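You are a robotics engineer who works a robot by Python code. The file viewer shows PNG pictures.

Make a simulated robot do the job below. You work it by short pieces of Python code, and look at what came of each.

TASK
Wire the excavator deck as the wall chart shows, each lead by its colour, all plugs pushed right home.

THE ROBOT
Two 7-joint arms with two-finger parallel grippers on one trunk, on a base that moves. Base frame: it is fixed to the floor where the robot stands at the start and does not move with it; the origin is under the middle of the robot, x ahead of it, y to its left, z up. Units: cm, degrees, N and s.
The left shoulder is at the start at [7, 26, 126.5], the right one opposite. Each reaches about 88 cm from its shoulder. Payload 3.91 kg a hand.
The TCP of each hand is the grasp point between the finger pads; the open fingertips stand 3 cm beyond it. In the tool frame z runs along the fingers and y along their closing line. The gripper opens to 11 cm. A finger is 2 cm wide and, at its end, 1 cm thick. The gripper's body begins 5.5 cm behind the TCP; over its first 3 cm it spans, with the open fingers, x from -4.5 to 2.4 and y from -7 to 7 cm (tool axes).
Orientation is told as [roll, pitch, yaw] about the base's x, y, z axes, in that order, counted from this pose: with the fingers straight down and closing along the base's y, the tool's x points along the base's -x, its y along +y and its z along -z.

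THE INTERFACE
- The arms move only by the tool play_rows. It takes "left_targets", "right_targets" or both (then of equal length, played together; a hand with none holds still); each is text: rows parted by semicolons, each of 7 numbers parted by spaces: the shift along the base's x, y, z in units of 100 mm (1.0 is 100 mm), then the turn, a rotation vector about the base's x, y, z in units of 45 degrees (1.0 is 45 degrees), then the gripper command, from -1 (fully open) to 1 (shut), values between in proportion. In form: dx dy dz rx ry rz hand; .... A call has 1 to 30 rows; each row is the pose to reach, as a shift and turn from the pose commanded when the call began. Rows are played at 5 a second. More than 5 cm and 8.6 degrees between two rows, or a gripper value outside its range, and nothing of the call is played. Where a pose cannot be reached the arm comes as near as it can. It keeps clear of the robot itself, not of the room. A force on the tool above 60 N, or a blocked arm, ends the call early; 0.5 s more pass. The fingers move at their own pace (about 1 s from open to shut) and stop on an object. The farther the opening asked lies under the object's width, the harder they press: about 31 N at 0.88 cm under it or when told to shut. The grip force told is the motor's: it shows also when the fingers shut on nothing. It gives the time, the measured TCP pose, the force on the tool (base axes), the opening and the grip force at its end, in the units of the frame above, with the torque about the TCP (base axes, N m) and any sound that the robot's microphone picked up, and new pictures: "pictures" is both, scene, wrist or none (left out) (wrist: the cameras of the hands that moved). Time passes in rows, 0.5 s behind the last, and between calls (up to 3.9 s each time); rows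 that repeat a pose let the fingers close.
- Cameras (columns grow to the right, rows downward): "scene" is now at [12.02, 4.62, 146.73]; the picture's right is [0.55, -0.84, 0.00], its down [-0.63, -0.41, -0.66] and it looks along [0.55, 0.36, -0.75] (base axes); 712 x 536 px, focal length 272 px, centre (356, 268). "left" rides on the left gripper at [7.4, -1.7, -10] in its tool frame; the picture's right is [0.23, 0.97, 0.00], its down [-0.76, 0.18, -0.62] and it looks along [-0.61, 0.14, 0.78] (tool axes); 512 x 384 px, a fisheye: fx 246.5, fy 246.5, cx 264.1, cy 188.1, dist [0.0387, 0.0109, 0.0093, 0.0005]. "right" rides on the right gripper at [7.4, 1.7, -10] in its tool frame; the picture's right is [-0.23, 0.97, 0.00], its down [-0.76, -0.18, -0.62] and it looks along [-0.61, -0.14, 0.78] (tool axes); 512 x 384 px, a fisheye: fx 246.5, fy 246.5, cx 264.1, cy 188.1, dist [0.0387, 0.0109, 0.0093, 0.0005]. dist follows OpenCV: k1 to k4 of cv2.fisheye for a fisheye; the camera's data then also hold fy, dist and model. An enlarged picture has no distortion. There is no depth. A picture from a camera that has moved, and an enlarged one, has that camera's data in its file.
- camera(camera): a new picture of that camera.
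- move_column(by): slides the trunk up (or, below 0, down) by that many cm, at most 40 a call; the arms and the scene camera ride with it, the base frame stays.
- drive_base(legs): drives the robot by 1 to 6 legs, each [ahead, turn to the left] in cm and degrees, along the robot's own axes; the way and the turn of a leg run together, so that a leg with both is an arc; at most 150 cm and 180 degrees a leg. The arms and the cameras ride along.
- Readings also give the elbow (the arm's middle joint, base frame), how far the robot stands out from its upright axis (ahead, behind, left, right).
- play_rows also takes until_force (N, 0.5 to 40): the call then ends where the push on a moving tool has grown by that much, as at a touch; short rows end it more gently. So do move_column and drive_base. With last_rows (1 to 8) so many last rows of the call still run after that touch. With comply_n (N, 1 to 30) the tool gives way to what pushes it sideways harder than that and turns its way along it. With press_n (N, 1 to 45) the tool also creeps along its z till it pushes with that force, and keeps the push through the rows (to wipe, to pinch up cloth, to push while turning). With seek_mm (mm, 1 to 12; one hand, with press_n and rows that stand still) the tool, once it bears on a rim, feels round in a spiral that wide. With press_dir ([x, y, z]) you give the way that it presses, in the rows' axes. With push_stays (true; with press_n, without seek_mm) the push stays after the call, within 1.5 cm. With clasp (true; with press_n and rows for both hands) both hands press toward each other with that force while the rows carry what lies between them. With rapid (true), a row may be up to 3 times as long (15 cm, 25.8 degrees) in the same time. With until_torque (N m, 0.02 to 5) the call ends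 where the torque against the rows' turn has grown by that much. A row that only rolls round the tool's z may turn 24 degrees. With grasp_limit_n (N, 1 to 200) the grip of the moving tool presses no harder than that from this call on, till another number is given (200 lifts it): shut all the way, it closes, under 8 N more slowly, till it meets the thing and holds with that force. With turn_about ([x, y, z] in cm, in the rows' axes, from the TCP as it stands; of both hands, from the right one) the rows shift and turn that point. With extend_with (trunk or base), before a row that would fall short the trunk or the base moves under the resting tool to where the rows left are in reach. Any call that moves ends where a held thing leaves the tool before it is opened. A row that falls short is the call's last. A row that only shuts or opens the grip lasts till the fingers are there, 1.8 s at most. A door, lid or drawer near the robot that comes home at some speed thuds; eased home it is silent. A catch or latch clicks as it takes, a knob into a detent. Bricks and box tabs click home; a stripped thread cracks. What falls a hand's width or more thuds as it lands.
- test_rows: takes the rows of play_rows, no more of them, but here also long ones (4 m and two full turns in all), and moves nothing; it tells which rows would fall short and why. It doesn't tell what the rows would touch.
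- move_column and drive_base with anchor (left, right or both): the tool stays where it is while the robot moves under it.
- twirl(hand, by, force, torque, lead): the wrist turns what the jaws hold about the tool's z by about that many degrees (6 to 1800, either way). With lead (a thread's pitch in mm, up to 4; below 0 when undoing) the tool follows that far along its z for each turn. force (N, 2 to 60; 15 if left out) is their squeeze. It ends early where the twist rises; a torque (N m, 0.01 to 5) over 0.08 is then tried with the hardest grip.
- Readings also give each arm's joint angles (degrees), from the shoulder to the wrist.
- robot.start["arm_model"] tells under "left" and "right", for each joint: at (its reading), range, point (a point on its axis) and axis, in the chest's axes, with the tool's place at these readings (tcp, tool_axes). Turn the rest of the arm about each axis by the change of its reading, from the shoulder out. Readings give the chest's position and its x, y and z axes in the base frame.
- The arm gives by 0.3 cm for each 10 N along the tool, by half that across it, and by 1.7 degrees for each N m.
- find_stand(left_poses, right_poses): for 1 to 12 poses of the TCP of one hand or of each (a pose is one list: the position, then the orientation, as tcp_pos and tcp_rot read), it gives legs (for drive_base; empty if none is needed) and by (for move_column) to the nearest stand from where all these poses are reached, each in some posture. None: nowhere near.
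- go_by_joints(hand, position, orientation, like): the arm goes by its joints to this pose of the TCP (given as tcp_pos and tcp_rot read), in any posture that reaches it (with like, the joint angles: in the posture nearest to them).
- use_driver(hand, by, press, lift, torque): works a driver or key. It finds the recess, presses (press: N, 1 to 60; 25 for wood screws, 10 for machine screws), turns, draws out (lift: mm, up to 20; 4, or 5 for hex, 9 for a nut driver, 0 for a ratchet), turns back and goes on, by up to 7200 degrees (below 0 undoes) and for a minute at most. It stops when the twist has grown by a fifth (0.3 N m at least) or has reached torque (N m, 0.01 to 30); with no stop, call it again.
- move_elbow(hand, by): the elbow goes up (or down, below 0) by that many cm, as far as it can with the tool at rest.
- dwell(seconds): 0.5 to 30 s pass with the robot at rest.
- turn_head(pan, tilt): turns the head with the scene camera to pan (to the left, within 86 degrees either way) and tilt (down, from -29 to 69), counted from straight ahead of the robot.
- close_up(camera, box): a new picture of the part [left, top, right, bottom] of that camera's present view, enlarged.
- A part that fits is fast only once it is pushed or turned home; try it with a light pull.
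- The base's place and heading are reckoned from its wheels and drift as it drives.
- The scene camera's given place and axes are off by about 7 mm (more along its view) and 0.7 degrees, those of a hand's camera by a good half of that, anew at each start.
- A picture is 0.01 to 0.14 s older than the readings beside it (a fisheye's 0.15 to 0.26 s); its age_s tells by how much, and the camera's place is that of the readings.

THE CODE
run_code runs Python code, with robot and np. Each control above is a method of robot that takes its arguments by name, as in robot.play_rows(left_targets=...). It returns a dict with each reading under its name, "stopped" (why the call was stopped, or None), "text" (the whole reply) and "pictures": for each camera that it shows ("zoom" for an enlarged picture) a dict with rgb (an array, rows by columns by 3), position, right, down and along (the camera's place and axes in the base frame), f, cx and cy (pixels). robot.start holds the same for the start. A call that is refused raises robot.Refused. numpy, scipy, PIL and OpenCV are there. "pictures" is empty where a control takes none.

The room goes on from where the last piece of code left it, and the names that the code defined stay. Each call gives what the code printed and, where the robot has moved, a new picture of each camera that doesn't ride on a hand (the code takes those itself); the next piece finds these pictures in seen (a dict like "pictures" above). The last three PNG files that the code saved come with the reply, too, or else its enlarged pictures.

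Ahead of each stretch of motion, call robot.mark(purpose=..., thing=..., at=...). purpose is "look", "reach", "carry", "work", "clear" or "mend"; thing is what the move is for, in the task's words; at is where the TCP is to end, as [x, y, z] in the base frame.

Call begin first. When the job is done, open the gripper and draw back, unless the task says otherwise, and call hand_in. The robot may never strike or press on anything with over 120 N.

Request:
begin()

```text
The code runs in /workdir/runs/start0.
t: 0.0
left_tcp_pos: [47.73, 39.78, 115.01]
left_tcp_rot: [0.0, 0.0, -0.1]
left_ft_force: [0.8, -1.3, 0.5]
left_moment: [0.02, -0.01, 0.01]
left_width: 11.0
left_grip_force: 0.1
left_joint angles: [-32.2, 143.5, 22.0, 110.7, -51.7, 31.9, 148.0]
left_elbow: [26.2, 47.55, 151.36]
right_tcp_pos: [31.7, -2.52, 118.24]
right_tcp_rot: [-0.1, 0.0, 0.0]
right_ft_force: [-0.3, -0.2, 0.4]
right_moment: [-0.02, 0.03, 0.01]
right_width: 11.0
right_grip_force: 0.0
right_joint angles: [122.0, 4.3, -81.5, 128.4, -76.6, 31.0, -139.7]
right_elbow: [39.2, -25.5, 147.13]
trunk travel left (down, up): [-77.5, 16.5]
robot x, y, heading: [0.22, -0.16, 0.2]
stands out: [53.1, 28.4, 55.8, 33.3]
chest position: [-0.03, -0.02, 126.54]
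chest axes: [[1.0, 0.0, -0.0002], [0.0, 1.0, -0.0002], [0.0002, 0.0002, 1.0]]
head pan, tilt: [33.3, 48.6]
at 0 s; pictures: scene
```

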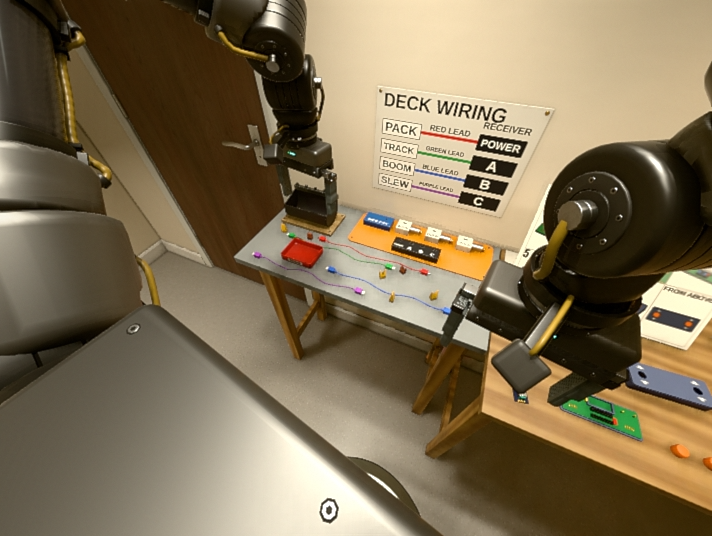

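```python
from PIL import Image
print(robot.start.keys())
for k,v in robot.start.items():
    if k not in('pictures','text'): print(k,v)
p=robot.start['pictures']['scene']
print({k:v for k,v in p.items() if k!='rgb'})
def save(p,name):
    Image.fromarray(np.asarray(p['rgb']).astype(np.uint8)).save(name)
r=robot.close_up(camera='scene',box=[360,80,560,230]); z1=r['pictures']['zoom']; save(z1,'z1.png')
r=robot.close_up(camera='scene',box=[340,190,510,310]); z2=r['pictures']['zoom']; save(z2,'z2.png')
r=robot.close_up(camera='scene',box=[230,190,470,350]); z3=r['pictures']['zoom']; save(z3,'z3.png')
print({k:v for k,v in z3.items() if k!='rgb'}, z3['rgb'].shape)
```

```text
dict_keys(['stopped', 'text', 't', 'left_tcp_pos', 'left_tcp_rot', 'left_ft_force', 'left_moment', 'left_width', 'left_grip_force', 'left_joint angles', 'left_elbow', 'right_tcp_pos', 'right_tcp_rot', 'right_ft_force', 'right_moment', 'right_width', 'right_grip_force', 'right_joint angles', 'right_elbow', 'trunk travel left (down, up)', 'robot x, y, heading', 'stands out', 'chest position', 'chest axes', 'head pan, tilt', 'pictures', 'arm_model'])
stopped None
t 0.0
left_tcp_pos [47.73, 39.78, 115.01]
left_tcp_rot [0.0, 0.0, -0.1]
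left_ft_force [0.8, -1.3, 0.5]
left_moment [0.02, -0.01, 0.01]
left_width 11.0
left_grip_force 0.1
left_joint angles [-32.2, 143.5, 22.0, 110.7, -51.7, 31.9, 148.0]
left_elbow [26.2, 47.55, 151.36]
right_tcp_pos [31.7, -2.52, 118.24]
right_tcp_rot [-0.1, 0.0, 0.0]
right_ft_force [-0.3, -0.2, 0.4]
right_moment [-0.02, 0.03, 0.01]
right_width 11.0
right_grip_force 0.0
right_joint angles [122.0, 4.3, -81.5, 128.4, -76.6, 31.0, -139.7]
right_elbow [39.2, -25.5, 147.13]
trunk travel left (down, up) [-77.5, 16.5]
robot x, y, heading [0.22, -0.16, 0.2]
stands out [53.1, 28.4, 55.8, 33.3]
chest position [-0.03, -0.02, 126.54]
chest axes [[1.0, 0.0, -0.0002], [0.0, 1.0, -0.0002], [0.0002, 0.0002, 1.0]]
head pan, tilt [33.3, 48.6]
arm_model {'left': {'at': [-32.22, 143.49, 22.04, 110.7, -51.73, 31.88, 148.01], 'range': [[-66.0, 170.0], [-23.0, 147.0], [-147.0, 147.0], [2.0, 144.0], [-84.0, 84.0], [-115.0, 115.0], [-172.0, 172.0]], 'point': [[6.98, 18.76, 0.01], [6.98, 25.99, 0.01], [11.84, 32.75, 7.73], [25.99, 47.57, 24.8], [44.32, 37.54, 14.23], [47.8, 39.71, 7.65], [47.8, 39.71, 2.15]], 'axis': [[0.0, -1.0, -0.0002], [0.8461, 0.0001, -0.5331], [-0.4285, -0.5948, -0.6801], [0.0235, 0.7451, -0.6665], [-0.72, -0.4499, -0.5283], [-0.5299, 0.848, 0.0001], [-0.0001, -0.0002, 1.0]], 'slides': [False, False, False, False, False, False, False], 'tcp': [47.8, 39.71, -11.35], 'tool_axes': [[-1.0, -0.0001, -0.0001], [-0.0001, 1.0, 0.0002], [0.0001, 0.0002, -1.0]]}, 'right': {'at': [121.95, 4.28, -81.53, 128.39, -76.56, 31.01, -139.66], 'range': [[-66.0, 170.0], [-23.0, 147.0], [-147.0, 147.0], [2.0, 144.0], [-84.0, 84.0], [-115.0, 115.0], [-172.0, 172.0]], 'point': [[6.98, -18.8, 0.01], [6.98, -26.04, 0.0], [16.58, -26.88, 6.0], [38.95, -25.81, 20.49], [28.5, -5.07, 17.47], [31.55, -2.49,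 10.82], [31.56, -2.48, 5.32]], 'axis': [[0.0, -1.0, -0.0002], [0.5293, 0.0001, -0.8484], [0.846, -0.0748, 0.5278], [-0.5329, -0.147, 0.8333], [0.6537, 0.5538, 0.5157], [-0.6465, 0.7629, 0.0001], [0.0004, 0.0005, -1.0]], 'slides': [False, False, False, False, False, False, False], 'tcp': [31.56, -2.48, -8.18], 'tool_axes': [[-1.0, 0.0012, -0.0004], [0.0012, 1.0, 0.0005], [0.0004, 0.0005, -1.0]]}}
{'position': array([ 12.02,   4.62, 146.73]), 'right': array([ 5.485e-01, -8.361e-01,  1.000e-04]), 'down': array([-0.6269, -0.4113, -0.6617]), 'along': array([ 0.5533,  0.3629, -0.7498]), 'f': 271.6, 'cx': 356.0, 'cy': 268.0, 'age_s': 0.024}
{'position': array([ 12.02,   4.62, 146.73]), 'right': array([ 5.485e-01, -8.361e-01,  1.000e-04]), 'down': array([-0.6269, -0.4113, -0.6617]), 'along': array([ 0.5533,  0.3629, -0.7498]), 'f': 805.7, 'cx': 373.8, 'cy': 262.1, 'age_s': 0.024} (536, 712, 3)
at 0 s; pictures: z1.png, z2.png, z3.png
```

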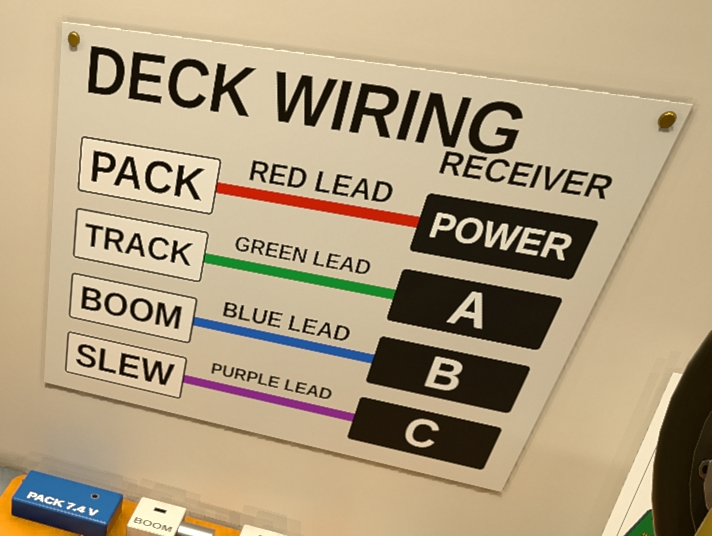

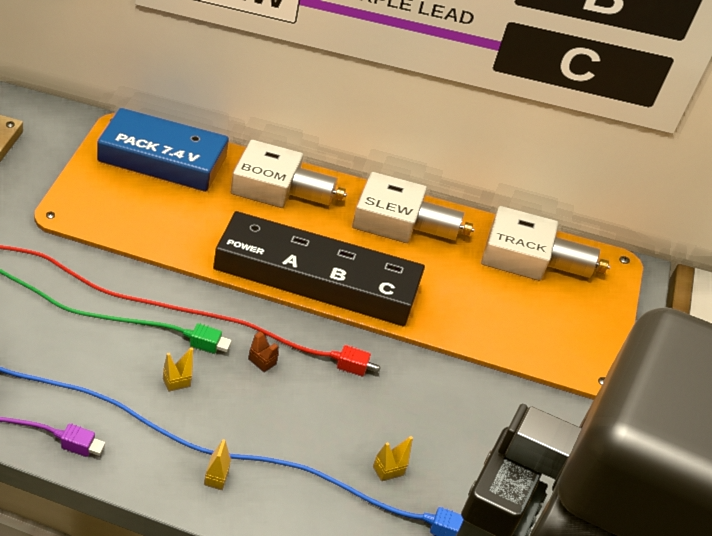

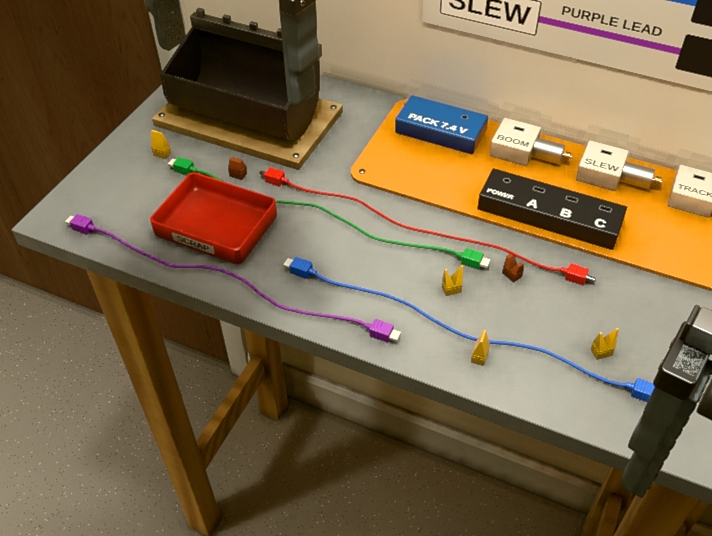

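```python
L0=robot.camera(camera='left')['pictures']['left']; save(L0,'l.png')
R0=robot.camera(camera='right')['pictures']['right']; save(R0,'r.png')
S0=robot.camera(camera='scene')['pictures']['scene']
for p in (L0,R0): print({k:v for k,v in p.items() if k!='rgb'})
```

```text
{'position': array([ 40.61,  38.21, 125.26]), 'right': array([-2.248e-01,  9.744e-01, -1.000e-04]), 'down': array([0.762 , 0.1759, 0.6232]), 'along': array([ 0.6072,  0.1401, -0.7821]), 'f': 246.5, 'cx': 264.1, 'cy': 188.1, 'fy': 246.5, 'dist': array([0.0387, 0.0109, 0.0093, 0.0005]), 'model': 'fisheye', 'age_s': 0.225}
{'position': array([ 24.26,  -0.72, 128.2 ]), 'right': array([ 2.291e-01,  9.734e-01, -3.000e-04]), 'down': array([ 0.7624, -0.1792,  0.6218]), 'along': array([ 0.6053, -0.1428, -0.7831]), 'f': 246.5, 'cx': 264.1, 'cy': 188.1, 'fy': 246.5, 'dist': array([0.0387, 0.0109, 0.0093, 0.0005]), 'model': 'fisheye', 'age_s': 0.178}
at 0 s; pictures: l.png, r.png
```

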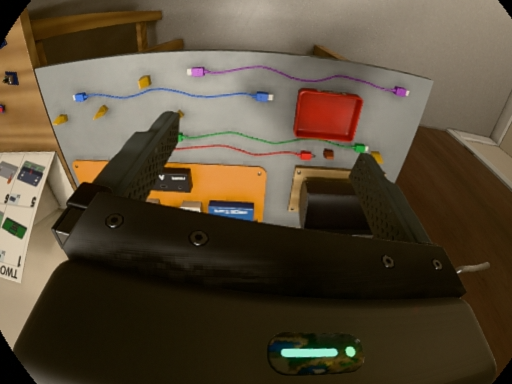

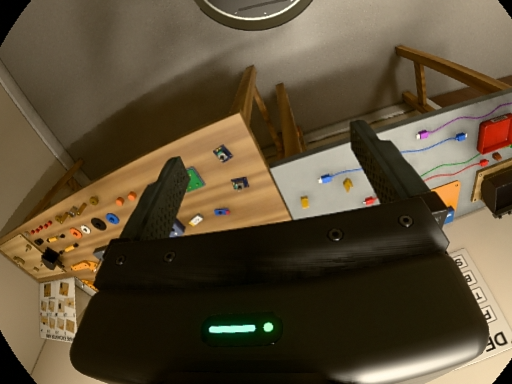

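```python
import cv2
def ray(p,u,v):
    fx=p['f']; fy=p.get('fy',fx)
    x=(u-p['cx'])/fx; y=(v-p['cy'])/fy
    if p.get('model')=='fisheye':
        td=np.hypot(x,y); k=p['dist']; t=td
        for _ in range(20):
            t=td/(1+k[0]*t**2+k[1]*t**4+k[2]*t**6+k[3]*t**8)
        s=np.sin(t)/max(td,1e-9); d=np.array([x*s,y*s,np.cos(t)])
    else: d=np.array([x,y,1.])
    w=d[0]*np.array(p['right'])+d[1]*np.array(p['down'])+d[2]*np.array(p['along'])
    return np.array(p['position'],float), w/np.linalg.norm(w)
def proj(p,P):
    d=np.array(P,float)-p['position']
    x,y,z=d@p['right'],d@p['down'],d@p['along']
    if p.get('model')=='fisheye':
        r=np.hypot(x,y); t=np.arctan2(r,z); k=p['dist']
        td=t*(1+k[0]*t**2+k[1]*t**4+k[2]*t**6+k[3]*t**8)
        return np.array([p['cx']+p['f']*td*x/r, p['cy']+p['fy']*td*y/r])
    return np.array([p['cx']+p['f']*x/z,p['cy']+p.get('fy',p['f'])*y/z])
def onz(p,u,v,z):
    o,d=ray(p,u,v); return o+d*(z-o[2])/d[2]
def tri(*obs):
    A=np.zeros((3,3));b=np.zeros(3);rs=[]
    for p,u,v in obs:
        o,d=ray(p,u,v); M=np.eye(3)-np.outer(d,d); A+=M;b+=M@o; rs.append((o,M))
    P=np.linalg.solve(A,b)
    return P,[round(float(np.linalg.norm(M@(P-o))),2) for o,M in rs]
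def zoom(cam,box,name=None):
    z=robot.close_up(camera=cam,box=[int(round(b)) for b in box])['pictures']['zoom']
    if name: save(z,name)
    return z
np.set_printoptions(precision=2,suppress=True)
LZ1=zoom('left',[30,40,230,190],'a.png')
LZ2=zoom('left',[230,40,440,200],'b.png')
LZ3=zoom('left',[130,130,290,250],'c.png')
for z in(LZ1,LZ2,LZ3):print({k:v for k,v in z.items() if k!='rgb'}, z['rgb'].shape)
```

```text
{'position': array([ 40.61,  38.21, 125.26]), 'right': array([-0.22,  0.97, -0.  ]), 'down': array([0.76, 0.18, 0.62]), 'along': array([ 0.61,  0.14, -0.78]), 'f': 382.9, 'cx': 565.2, 'cy': 432.5, 'age_s': 0.225} (512, 512, 3)
{'position': array([ 40.61,  38.21, 125.26]), 'right': array([-0.22,  0.97, -0.  ]), 'down': array([0.76, 0.18, 0.62]), 'along': array([ 0.61,  0.14, -0.78]), 'f': 461.8, 'cx': 71.8, 'cy': 428.1, 'age_s': 0.225} (512, 512, 3)
{'position': array([ 40.61,  38.21, 125.26]), 'right': array([-0.22,  0.97, -0.  ]), 'down': array([0.76, 0.18, 0.62]), 'along': array([ 0.61,  0.14, -0.78]), 'f': 715.6, 'cx': 435.1, 'cy': 249.5, 'age_s': 0.225} (512, 512, 3)
at 0 s; pictures: a.png, b.png, c.png
```

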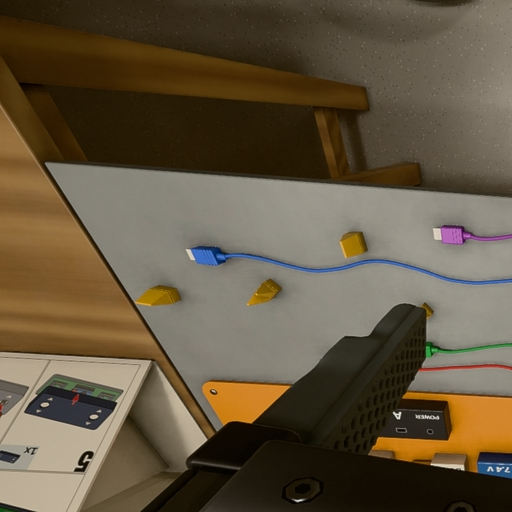

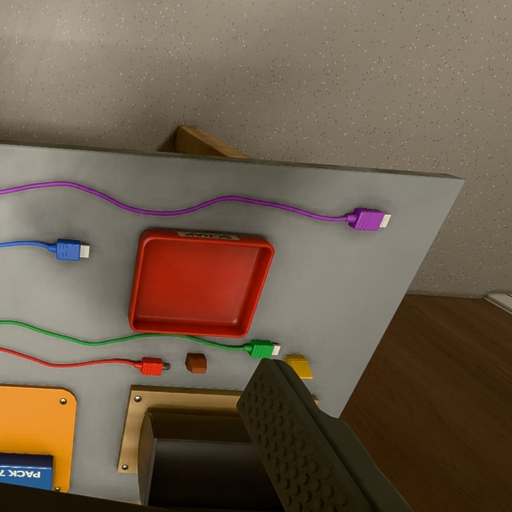

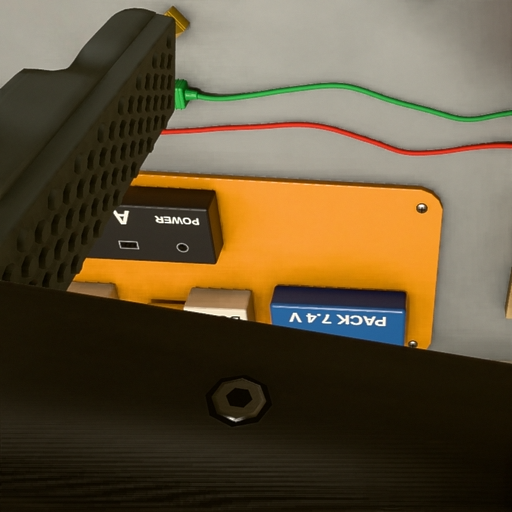

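```python
pts={'deck screw FL':[(z2,51,215),(LZ3,421.5,208)],
'power sock':[(z2,254.5,228),(LZ3,182.5,247)],
'A sock':[(z2,299.5,241),(LZ3,128.5,244.5)],
'purple R':[(z3,381,329),(LZ1,453,235)],
'purple L':[(z3,82,223),(LZ2,369,219)],
'blue L':[(z3,300,267),(LZ2,69,250)],
'red L':[(z3,274,176),(LZ2,151,367)],
'green L':[(z3,183,165),(LZ2,261,349)],
'tablecorner':[(z3,13,229),(LZ2,464,179)],
'screw FR':[(z2,601,381),(LZ1,213.5,391.5)],
}
for k,v in pts.items(): print(k,*tri(*v))
SZ1=zoom('scene',[355,205,425,258],'a.png')
SZ2=zoom('scene',[415,218,490,274],'b.png')
SZ3=zoom('scene',[370,250,450,310],'c.png')
```

```text
deck screw FL [69.36 43.83 83.87] [0.04, 0.04]
power sock [74.34 28.13 86.59] [0.0, 0.0]
A sock [74.84 24.55 86.68] [0.01, 0.01]
purple R [51.01 29.46 84.6 ] [0.09, 0.09]
purple L [45.21 64.14 84.73] [0.25, 0.25]
blue L [53.27 40.82 84.33] [0.08, 0.08]
red L [62.93 51.71 84.09] [0.04, 0.04]
green L [58.41 61.58 84.31] [0.12, 0.12]
tablecorner [40.86 70.11 84.16] [0.15, 0.15]
screw FR [75.68  1.14 84.58] [0.02, 0.02]
at 0 s; pictures: a.png, b.png, c.png
```

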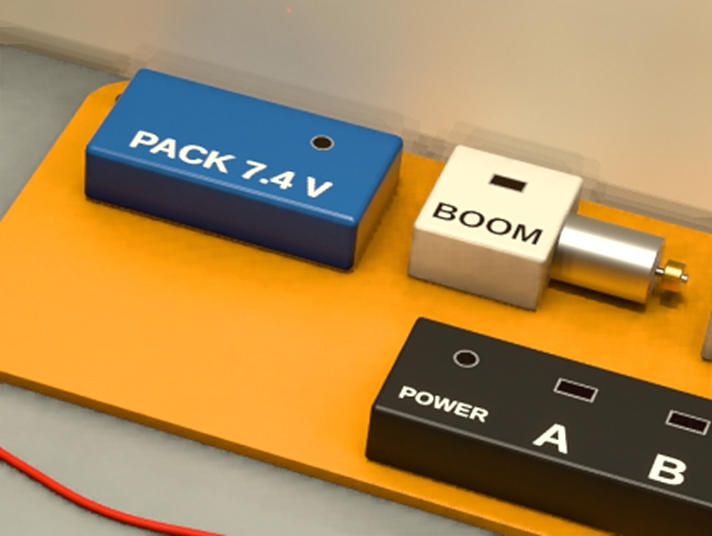

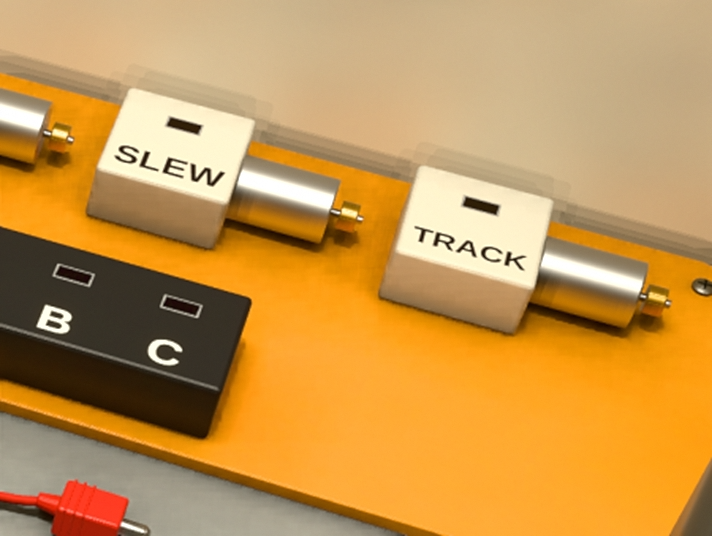

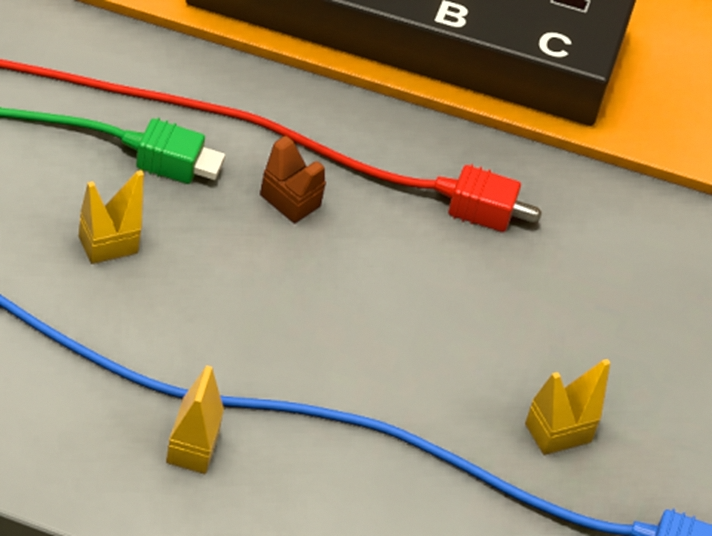

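```python
def projN(p,P):
    d=P-np.array(p['position'])
    x,y,z=d@np.array(p['right']),d@np.array(p['down']),d@np.array(p['along'])
    if p.get('model')=='fisheye':
        r=np.hypot(x,y)+1e-9; t=np.arctan2(r,z); k=p['dist']
        td=t*(1+k[0]*t**2+k[1]*t**4+k[2]*t**6+k[3]*t**8)
        return p['cx']+p['f']*td*x/r, p['cy']+p['fy']*td*y/r
    z=np.where(z>1e-3,z,1e-3)
    return p['cx']+p['f']*x/z,p['cy']+p.get('fy',p['f'])*y/z
def ortho(ps,xr,yr,z,s=10,grid=5,name=None):
    if isinstance(ps,dict): ps=[ps]
    H=int((xr[1]-xr[0])*s);W=int((yr[1]-yr[0])*s)
    X=xr[1]-(np.arange(H)[:,None])/s+np.zeros((1,W)); Y=yr[1]-(np.arange(W)[None,:])/s+np.zeros((H,1))
    P=np.stack([X,Y,np.full_like(X,z)],-1)
    out=np.zeros((H,W,3),np.uint8)
    for p in ps:
        u,v=projN(p,P); im=np.asarray(p['rgb']).astype(np.uint8)
        m=(u>=0)&(v>=0)&(u<im.shape[1]-1)&(v<im.shape[0]-1)
        o=cv2.remap(im,u.astype(np.float32),v.astype(np.float32),cv2.INTER_CUBIC)
        out[m]=o[m]
    if grid:
        ov=out.copy()
        for x in np.arange(np.ceil(xr[0]/grid)*grid,xr[1],grid):
            r=int(round((xr[1]-x)*s)); cv2.line(ov,(0,r),(W,r),(0,255,255),1); cv2.putText(out,'%g'%x,(2,r-2),0,0.4,(255,255,255),1);cv2.putText(ov,'%g'%x,(2,r-2),0,0.4,(255,255,255),1)
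        for y in np.arange(np.ceil(yr[0]/grid)*grid,yr[1],grid):
            c=int(round((yr[1]-y)*s)); cv2.line(ov,(c,0),(c,H),(0,255,255),1); cv2.putText(out,'%g'%y,(c+2,12),0,0.4,(255,255,255),1);cv2.putText(ov,'%g'%y,(c+2,12),0,0.4,(255,255,255),1)
        out=cv2.addWeighted(out,0.72,ov,0.28,0)
    if name: Image.fromarray(out).save(name)
    return out
ortho([S0,z3,z2],(30,95),(-15,80),84,s=11,name='a.png')
ortho([L0,LZ1,LZ2,LZ3],(30,95),(-15,80),84,s=11,name='b.png')
ortho([R0],(-10,95),(-70,80),84,s=6,grid=10,name='c.png');
```

```text
at 0 s; pictures: a.png, b.png, c.png
```

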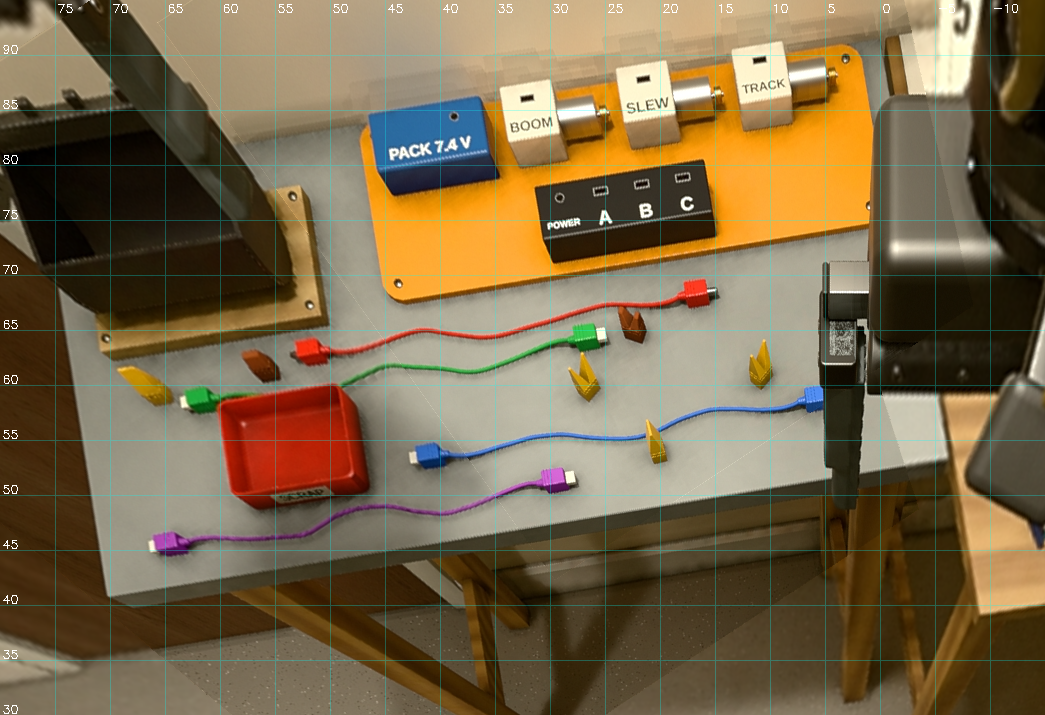

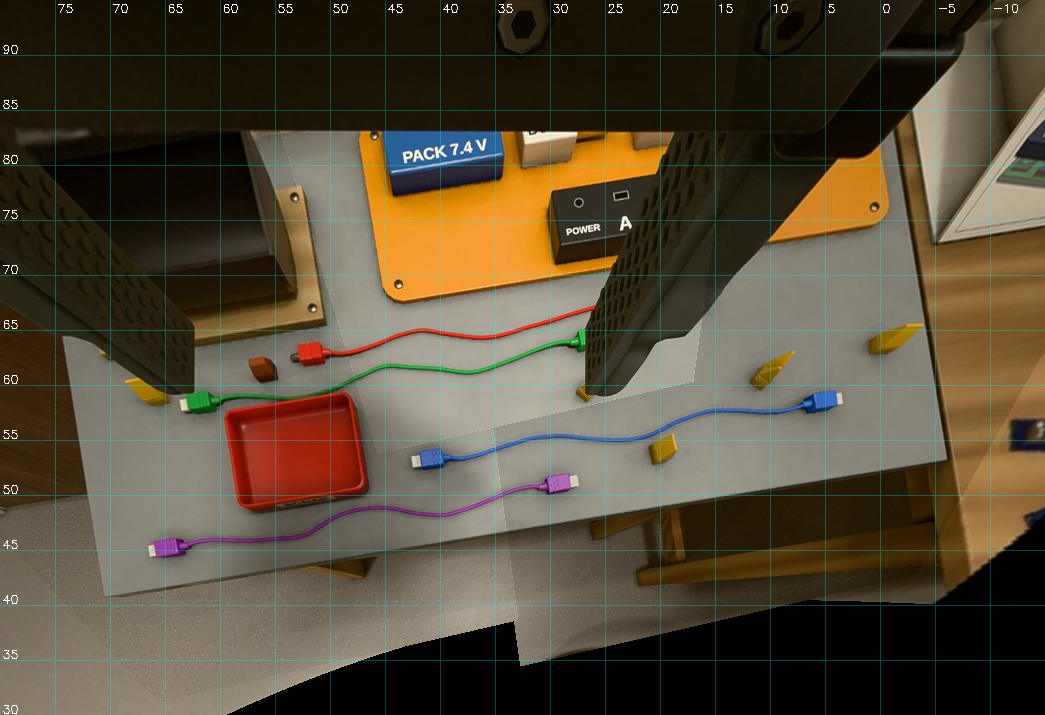

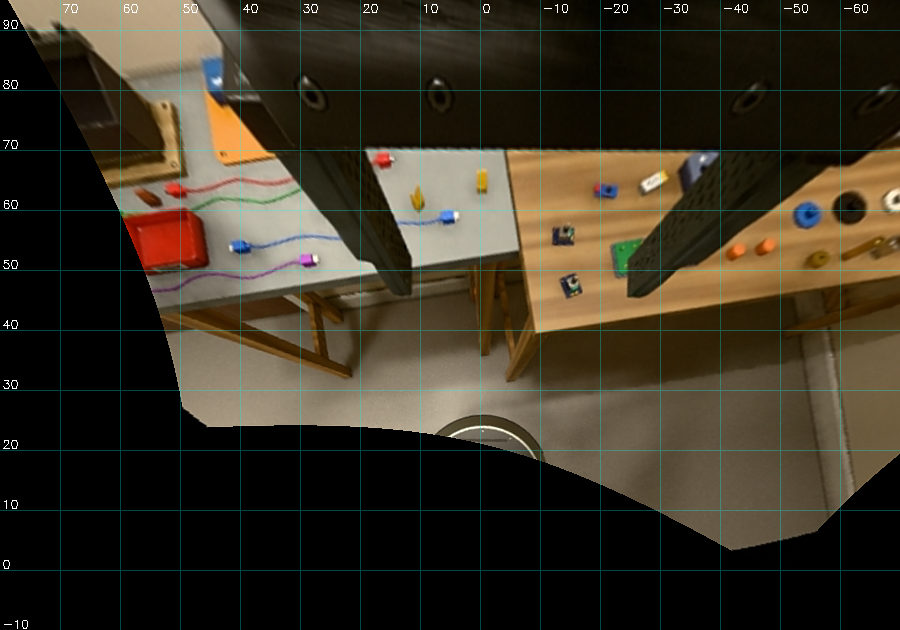

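```python
def zat(cam,ref,P,half,name=None):
    u,v=proj(ref,P)
    if cam=='scene': return zoom(cam,[u-half*4/3,v-half,u+half*4/3,v+half],name)
    return zoom(cam,[u-half,v-half,u+half,v+half],name)
PL={'pL':(45.3,64.3,84.3),'pR':(51,29.4,84.3),'bL':(53.3,40.9,84.3),'bR':(58.4,5.3,84.3),'gL':(58.4,61.7,84.3),'gR':(64.2,26.8,84.3),'rL':(62.9,51.7,84.3),'rR':(68.2,16.8,84.3)}
ZL={k:zat('left',L0,P,24) for k,P in PL.items()}
ZS={k:zat('scene',S0,P,20) for k,P in PL.items()}
def mosaic(ims,n,name):
    ims=[np.asarray(i).astype(np.uint8) for i in ims]
    while len(ims)%n: ims.append(np.zeros_like(ims[0]))
    Image.fromarray(np.vstack([np.hstack(ims[i:i+n]) for i in range(0,len(ims),n)])).save(name)
mosaic([ortho(ZL[k],(P[0]-3,P[0]+3),(P[1]-4,P[1]+4),84.3,s=40,grid=1) for k,P in PL.items()],4,'a.png')
mosaic([cv2.resize(ZS[k]['rgb'],(400,300)) for k in PL],4,'b.png')
mosaic([cv2.resize(ZL[k]['rgb'],(400,400)) for k in PL],4,'c.png')
```

```text
at 0 s; pictures: a.png, b.png, c.png
```

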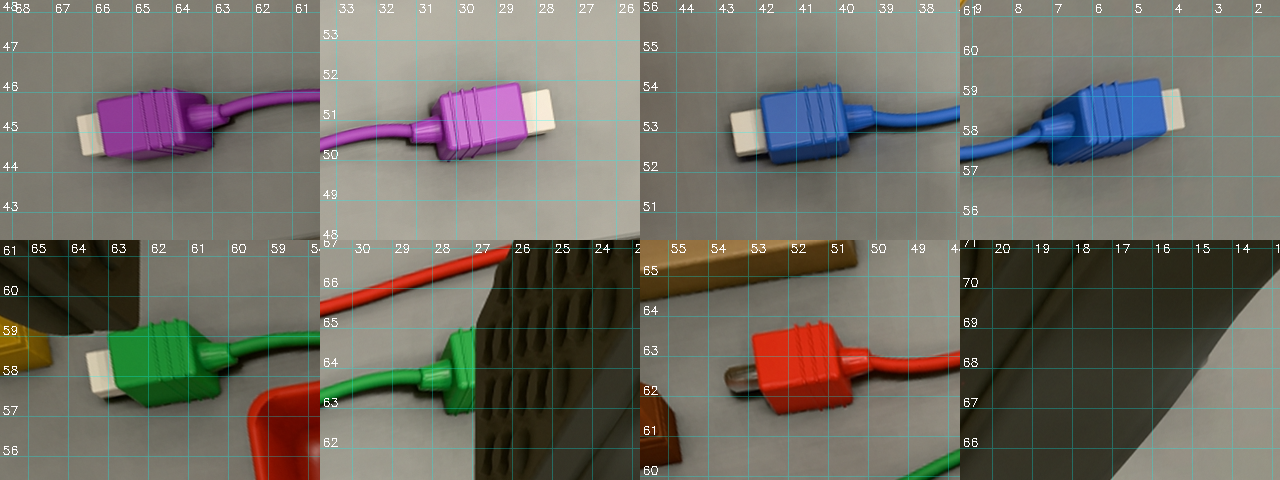

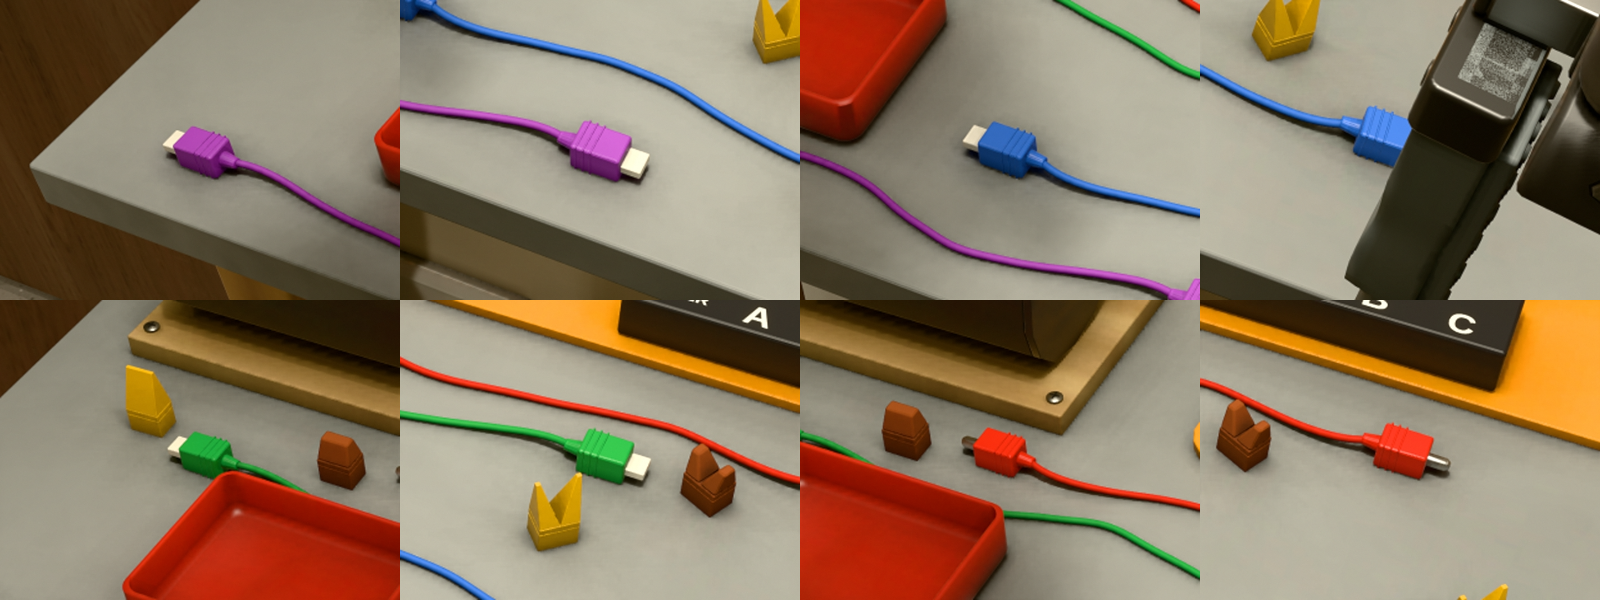

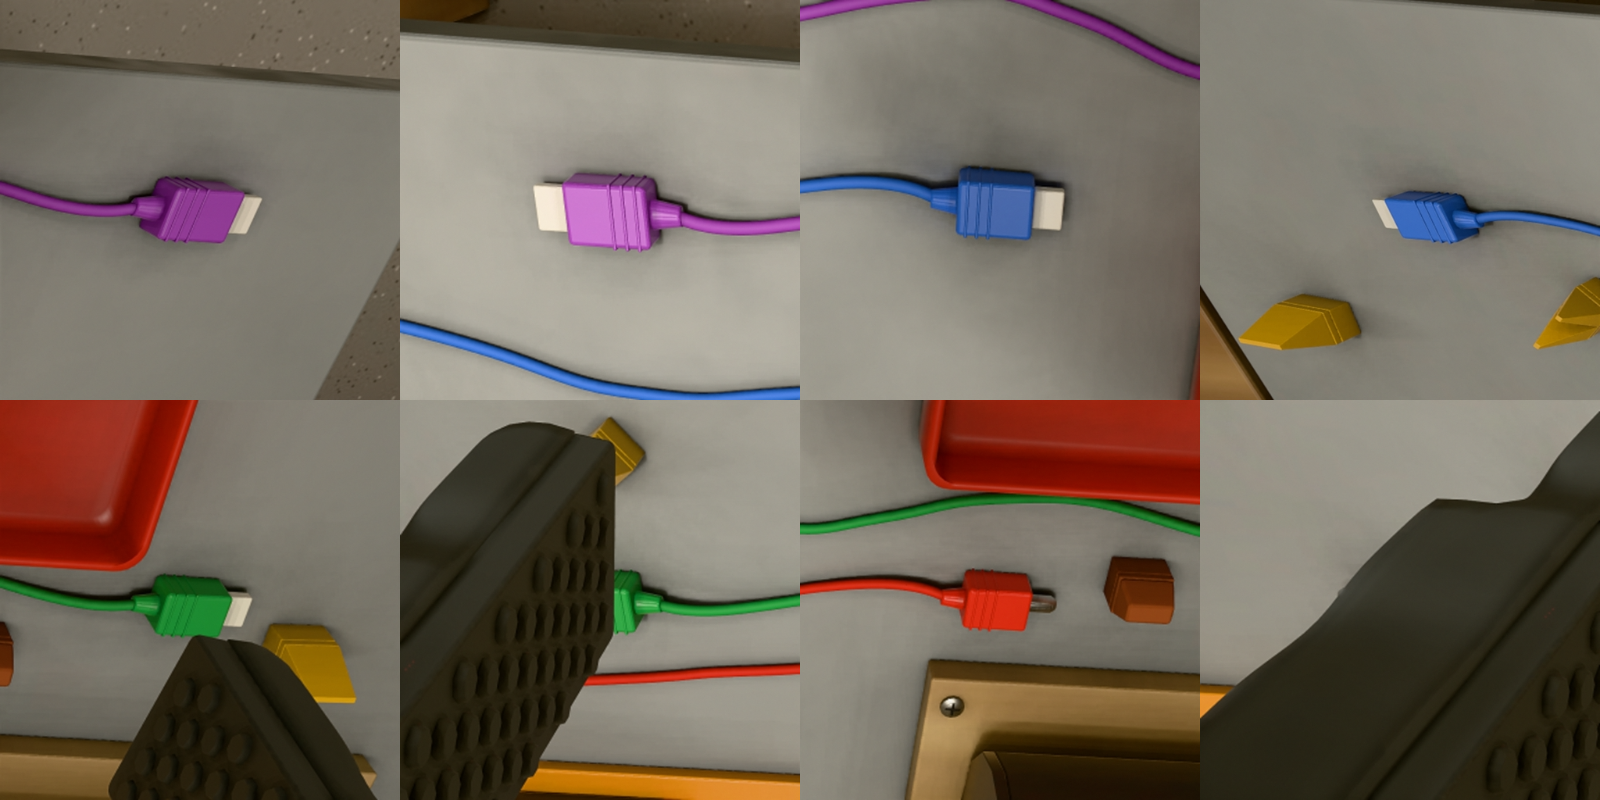

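```python
G1=zoom('scene',[430,230,660,420],'a.png')
G2=zoom('scene',[240,60,380,240],'b.png')
G3=zoom('scene',[270,180,370,275],'c.png')
print(onz(R0,254,30,0),onz(R0,254,30,30),onz(S0,400,480,0),onz(S0,400,480,25))
for uv in [(297,359),(416,413),(428,456),(323,319),(160,255),(215,268)]: print(uv,onz(S0,*uv,0))
```

```text
[28.22 -6.67  0.  ] [27.29 -5.28 30.  ] [29.73 -6.23  0.  ] [26.71 -4.38 25.  ]
(297, 359) [45.87 66.05  0.  ]
(416, 413) [57.22 -0.89  0.  ]
(428, 456) [ 44.19 -12.81   0.  ]
(323, 319) [73.95 69.63  0.  ]
(160, 255) [ 50.32 206.05   0.  ]
(215, 268) [ 64.57 160.57   0.  ]
at 0 s; pictures: a.png, b.png, c.png
```

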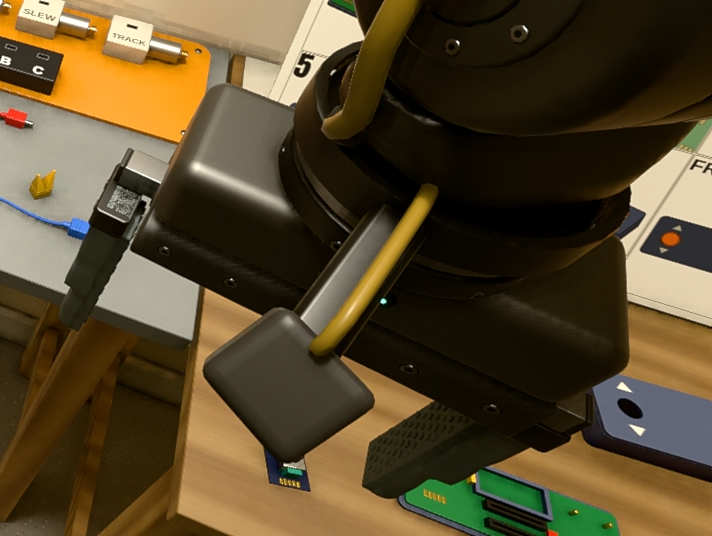

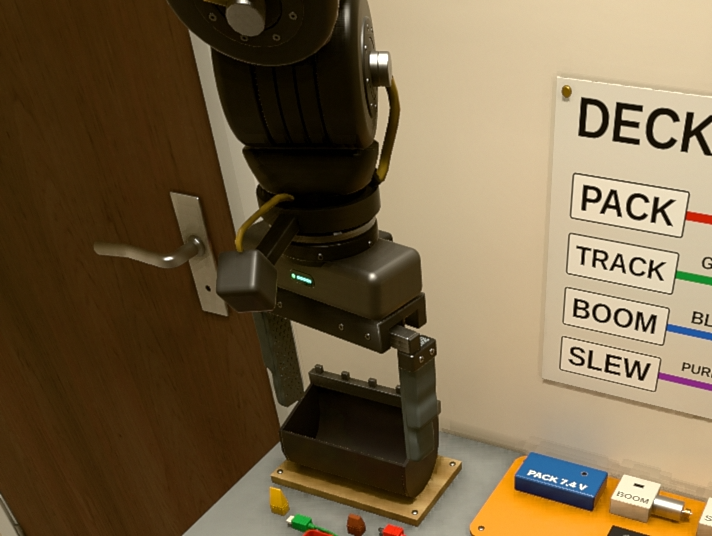

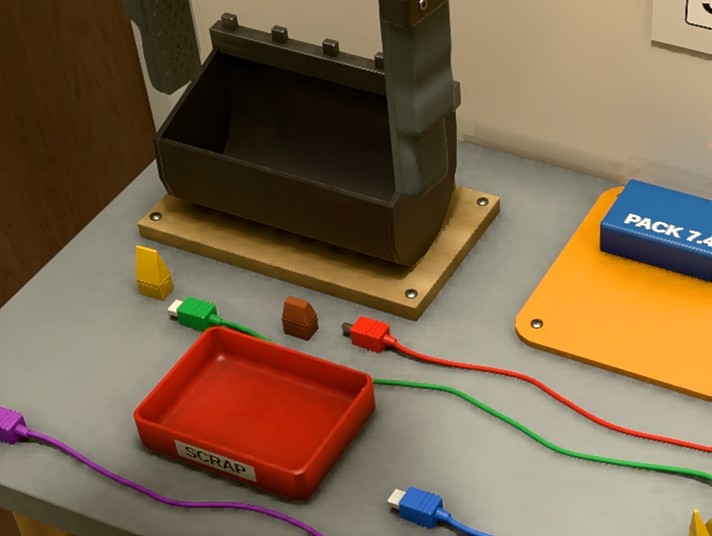

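```python
from scipy.spatial.transform import Rotation as Ro
from scipy.optimize import least_squares
R0T=np.diag([-1.,1,-1])
def rpy2R(rpy): return Ro.from_euler('xyz',rpy,degrees=True).as_matrix()@R0T
def R2rpy(R): return Ro.from_matrix(R@R0T.T).as_euler('xyz',degrees=True)
st=robot.start
def tcp(r,h): return np.array(r[h+'_tcp_pos'],float), rpy2R(r[h+'_tcp_rot'])
def totool(p,r,h):
    P,R=tcp(r,h); q=dict(p)
    q['position']=R.T@(p['position']-P)
    for k in('right','down','along'): q[k]=R.T@p[k]
    return q
def drawbox(im,p,lo,hi,col,R=np.eye(3),t=np.zeros(3)):
    c=[np.array([[lo,hi][i][0],[lo,hi][j][1],[lo,hi][k][2]]) for i in(0,1) for j in (0,1) for k in(0,1)]
    for a in range(8):
        for b in range(a+1,8):
            if bin(a^b).count('1')==1:
                pts=np.array([proj(p,t+R@(c[a]+(c[b]-c[a])*s)) for s in np.linspace(0,1,6)])
                cv2.polylines(im,[np.round(pts*16).astype(np.int32)],False,col,1,cv2.LINE_AA,4)
def img(p): return np.ascontiguousarray(np.asarray(p['rgb']).astype(np.uint8)).copy()
for p,h,n in((G1,'right','a.png'),(G2,'left','b.png')):
    q=totool(p,st,h); im=img(p)
    drawbox(im,q,(-2.4,-6.5,-10.5),(2.4,6.5,-5.5),(0,255,0))
    drawbox(im,q,(-1,5.5,-5.5),(1,6.5,3),(255,0,0)); drawbox(im,q,(-1,-6.5,-5.5),(1,-5.5,3),(255,0,0))
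    c=totool(L0 if h=='left' else R0,st,h)
    Rc=np.stack([c['right'],c['down'],c['along']],1)
    drawbox(im,q,(-1.5,-1.5,-2.5),(1.5,1.5,0),(0,255,255),Rc,c['position'])
    Image.fromarray(im).save(n)
ims=[]
for p,h in((L0,'left'),(R0,'right')):
    q=totool(p,st,h); print(q['position'],q['right'],q['down'],q['along']); im=img(p)
    drawbox(im,q,(-1,5.5,-5.5),(1,6.5,3),(255,0,0)); drawbox(im,q,(-1,-6.5,-5.5),(1,-5.5,3),(255,0,0))
    ims.append(cv2.resize(im,None,fx=1.5,fy=1.5))
mosaic(ims,2,'c.png')
```

```text
[  7.12  -1.58 -10.25] [0.23 0.97 0.  ] [-0.76  0.18 -0.62] [-0.61  0.14  0.78]
[ 7.44  1.78 -9.96] [-0.23  0.97 -0.  ] [-0.76 -0.18 -0.62] [-0.61 -0.14  0.78]
at 0 s; pictures: a.png, b.png, c.png
```

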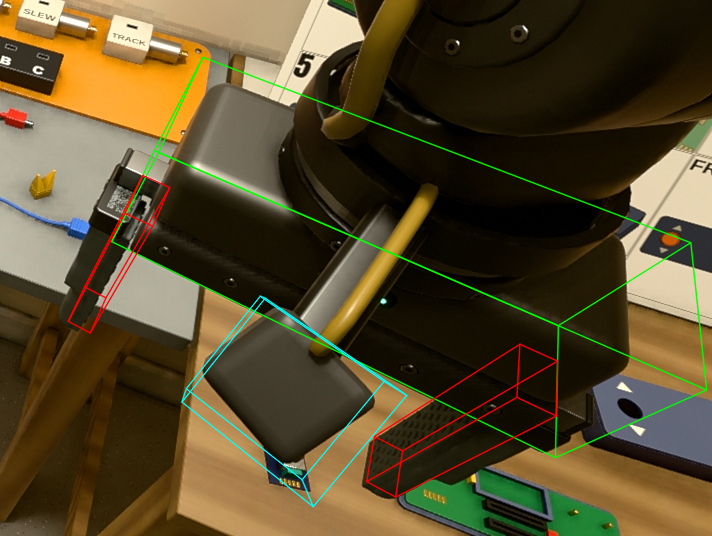

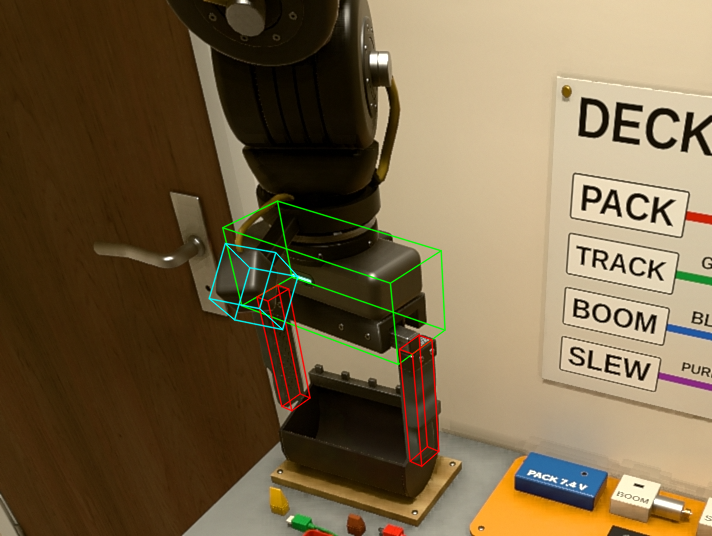

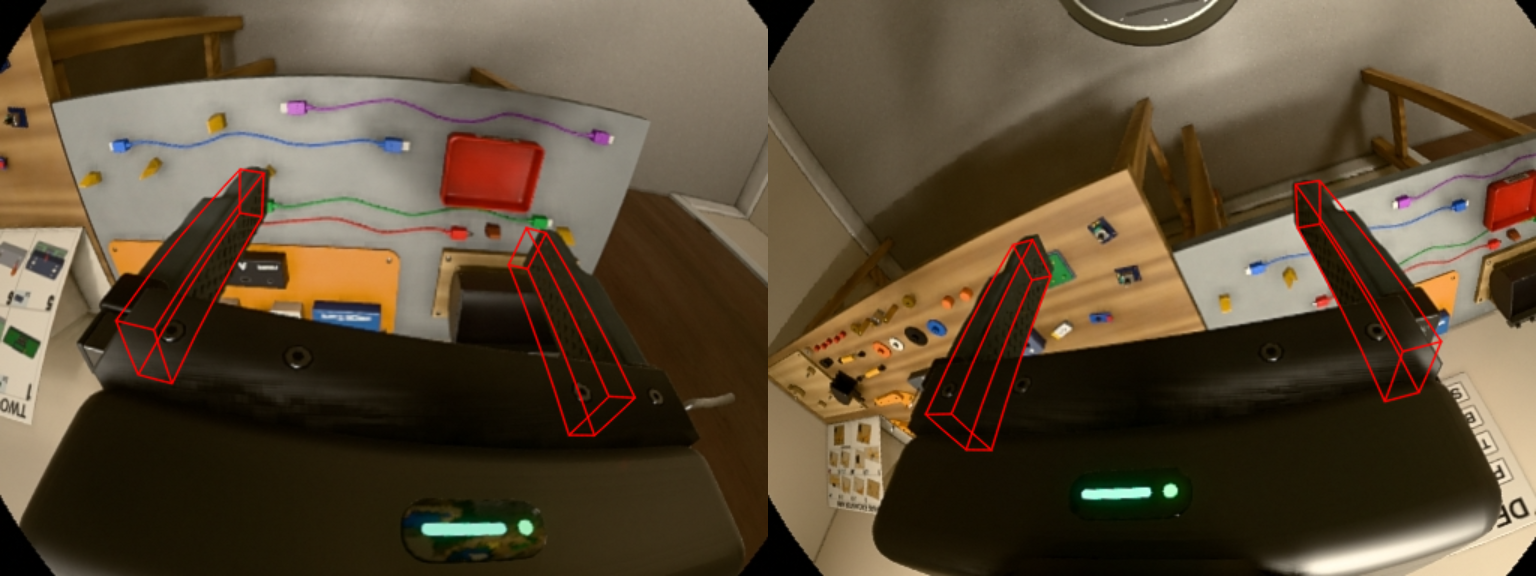

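```python
ims=[];FZ={}
for h,ref in(('left',L0),('right',R0)):
    q=totool(ref,st,h)
    for s in(-1,1):
        u,v=proj(q,(0,5.7*s,1.5)); z=zoom(h,[u-40,v-40,u+40,v+40]); FZ[h,s]=z
        im=img(z); qz=totool(z,st,h)
        drawbox(im,qz,(-1,min(5.5*s,6.5*s),0),(1,max(5.5*s,6.5*s),3),(255,0,0))
        im=(255*(im/255.)**0.6).astype(np.uint8)
        ims.append(im)
mosaic(ims,2,'a.png')
z=zoom('scene',[435,285,485,350]); Image.fromarray((255*(img(z)/255.)**0.6).astype(np.uint8)).save('b.png'); F1=z
z=zoom('scene',[535,360,615,420]); Image.fromarray((255*(img(z)/255.)**0.6).astype(np.uint8)).save('c.png'); F2=z
```

```text
at 0 s; pictures: a.png, b.png, c.png
```

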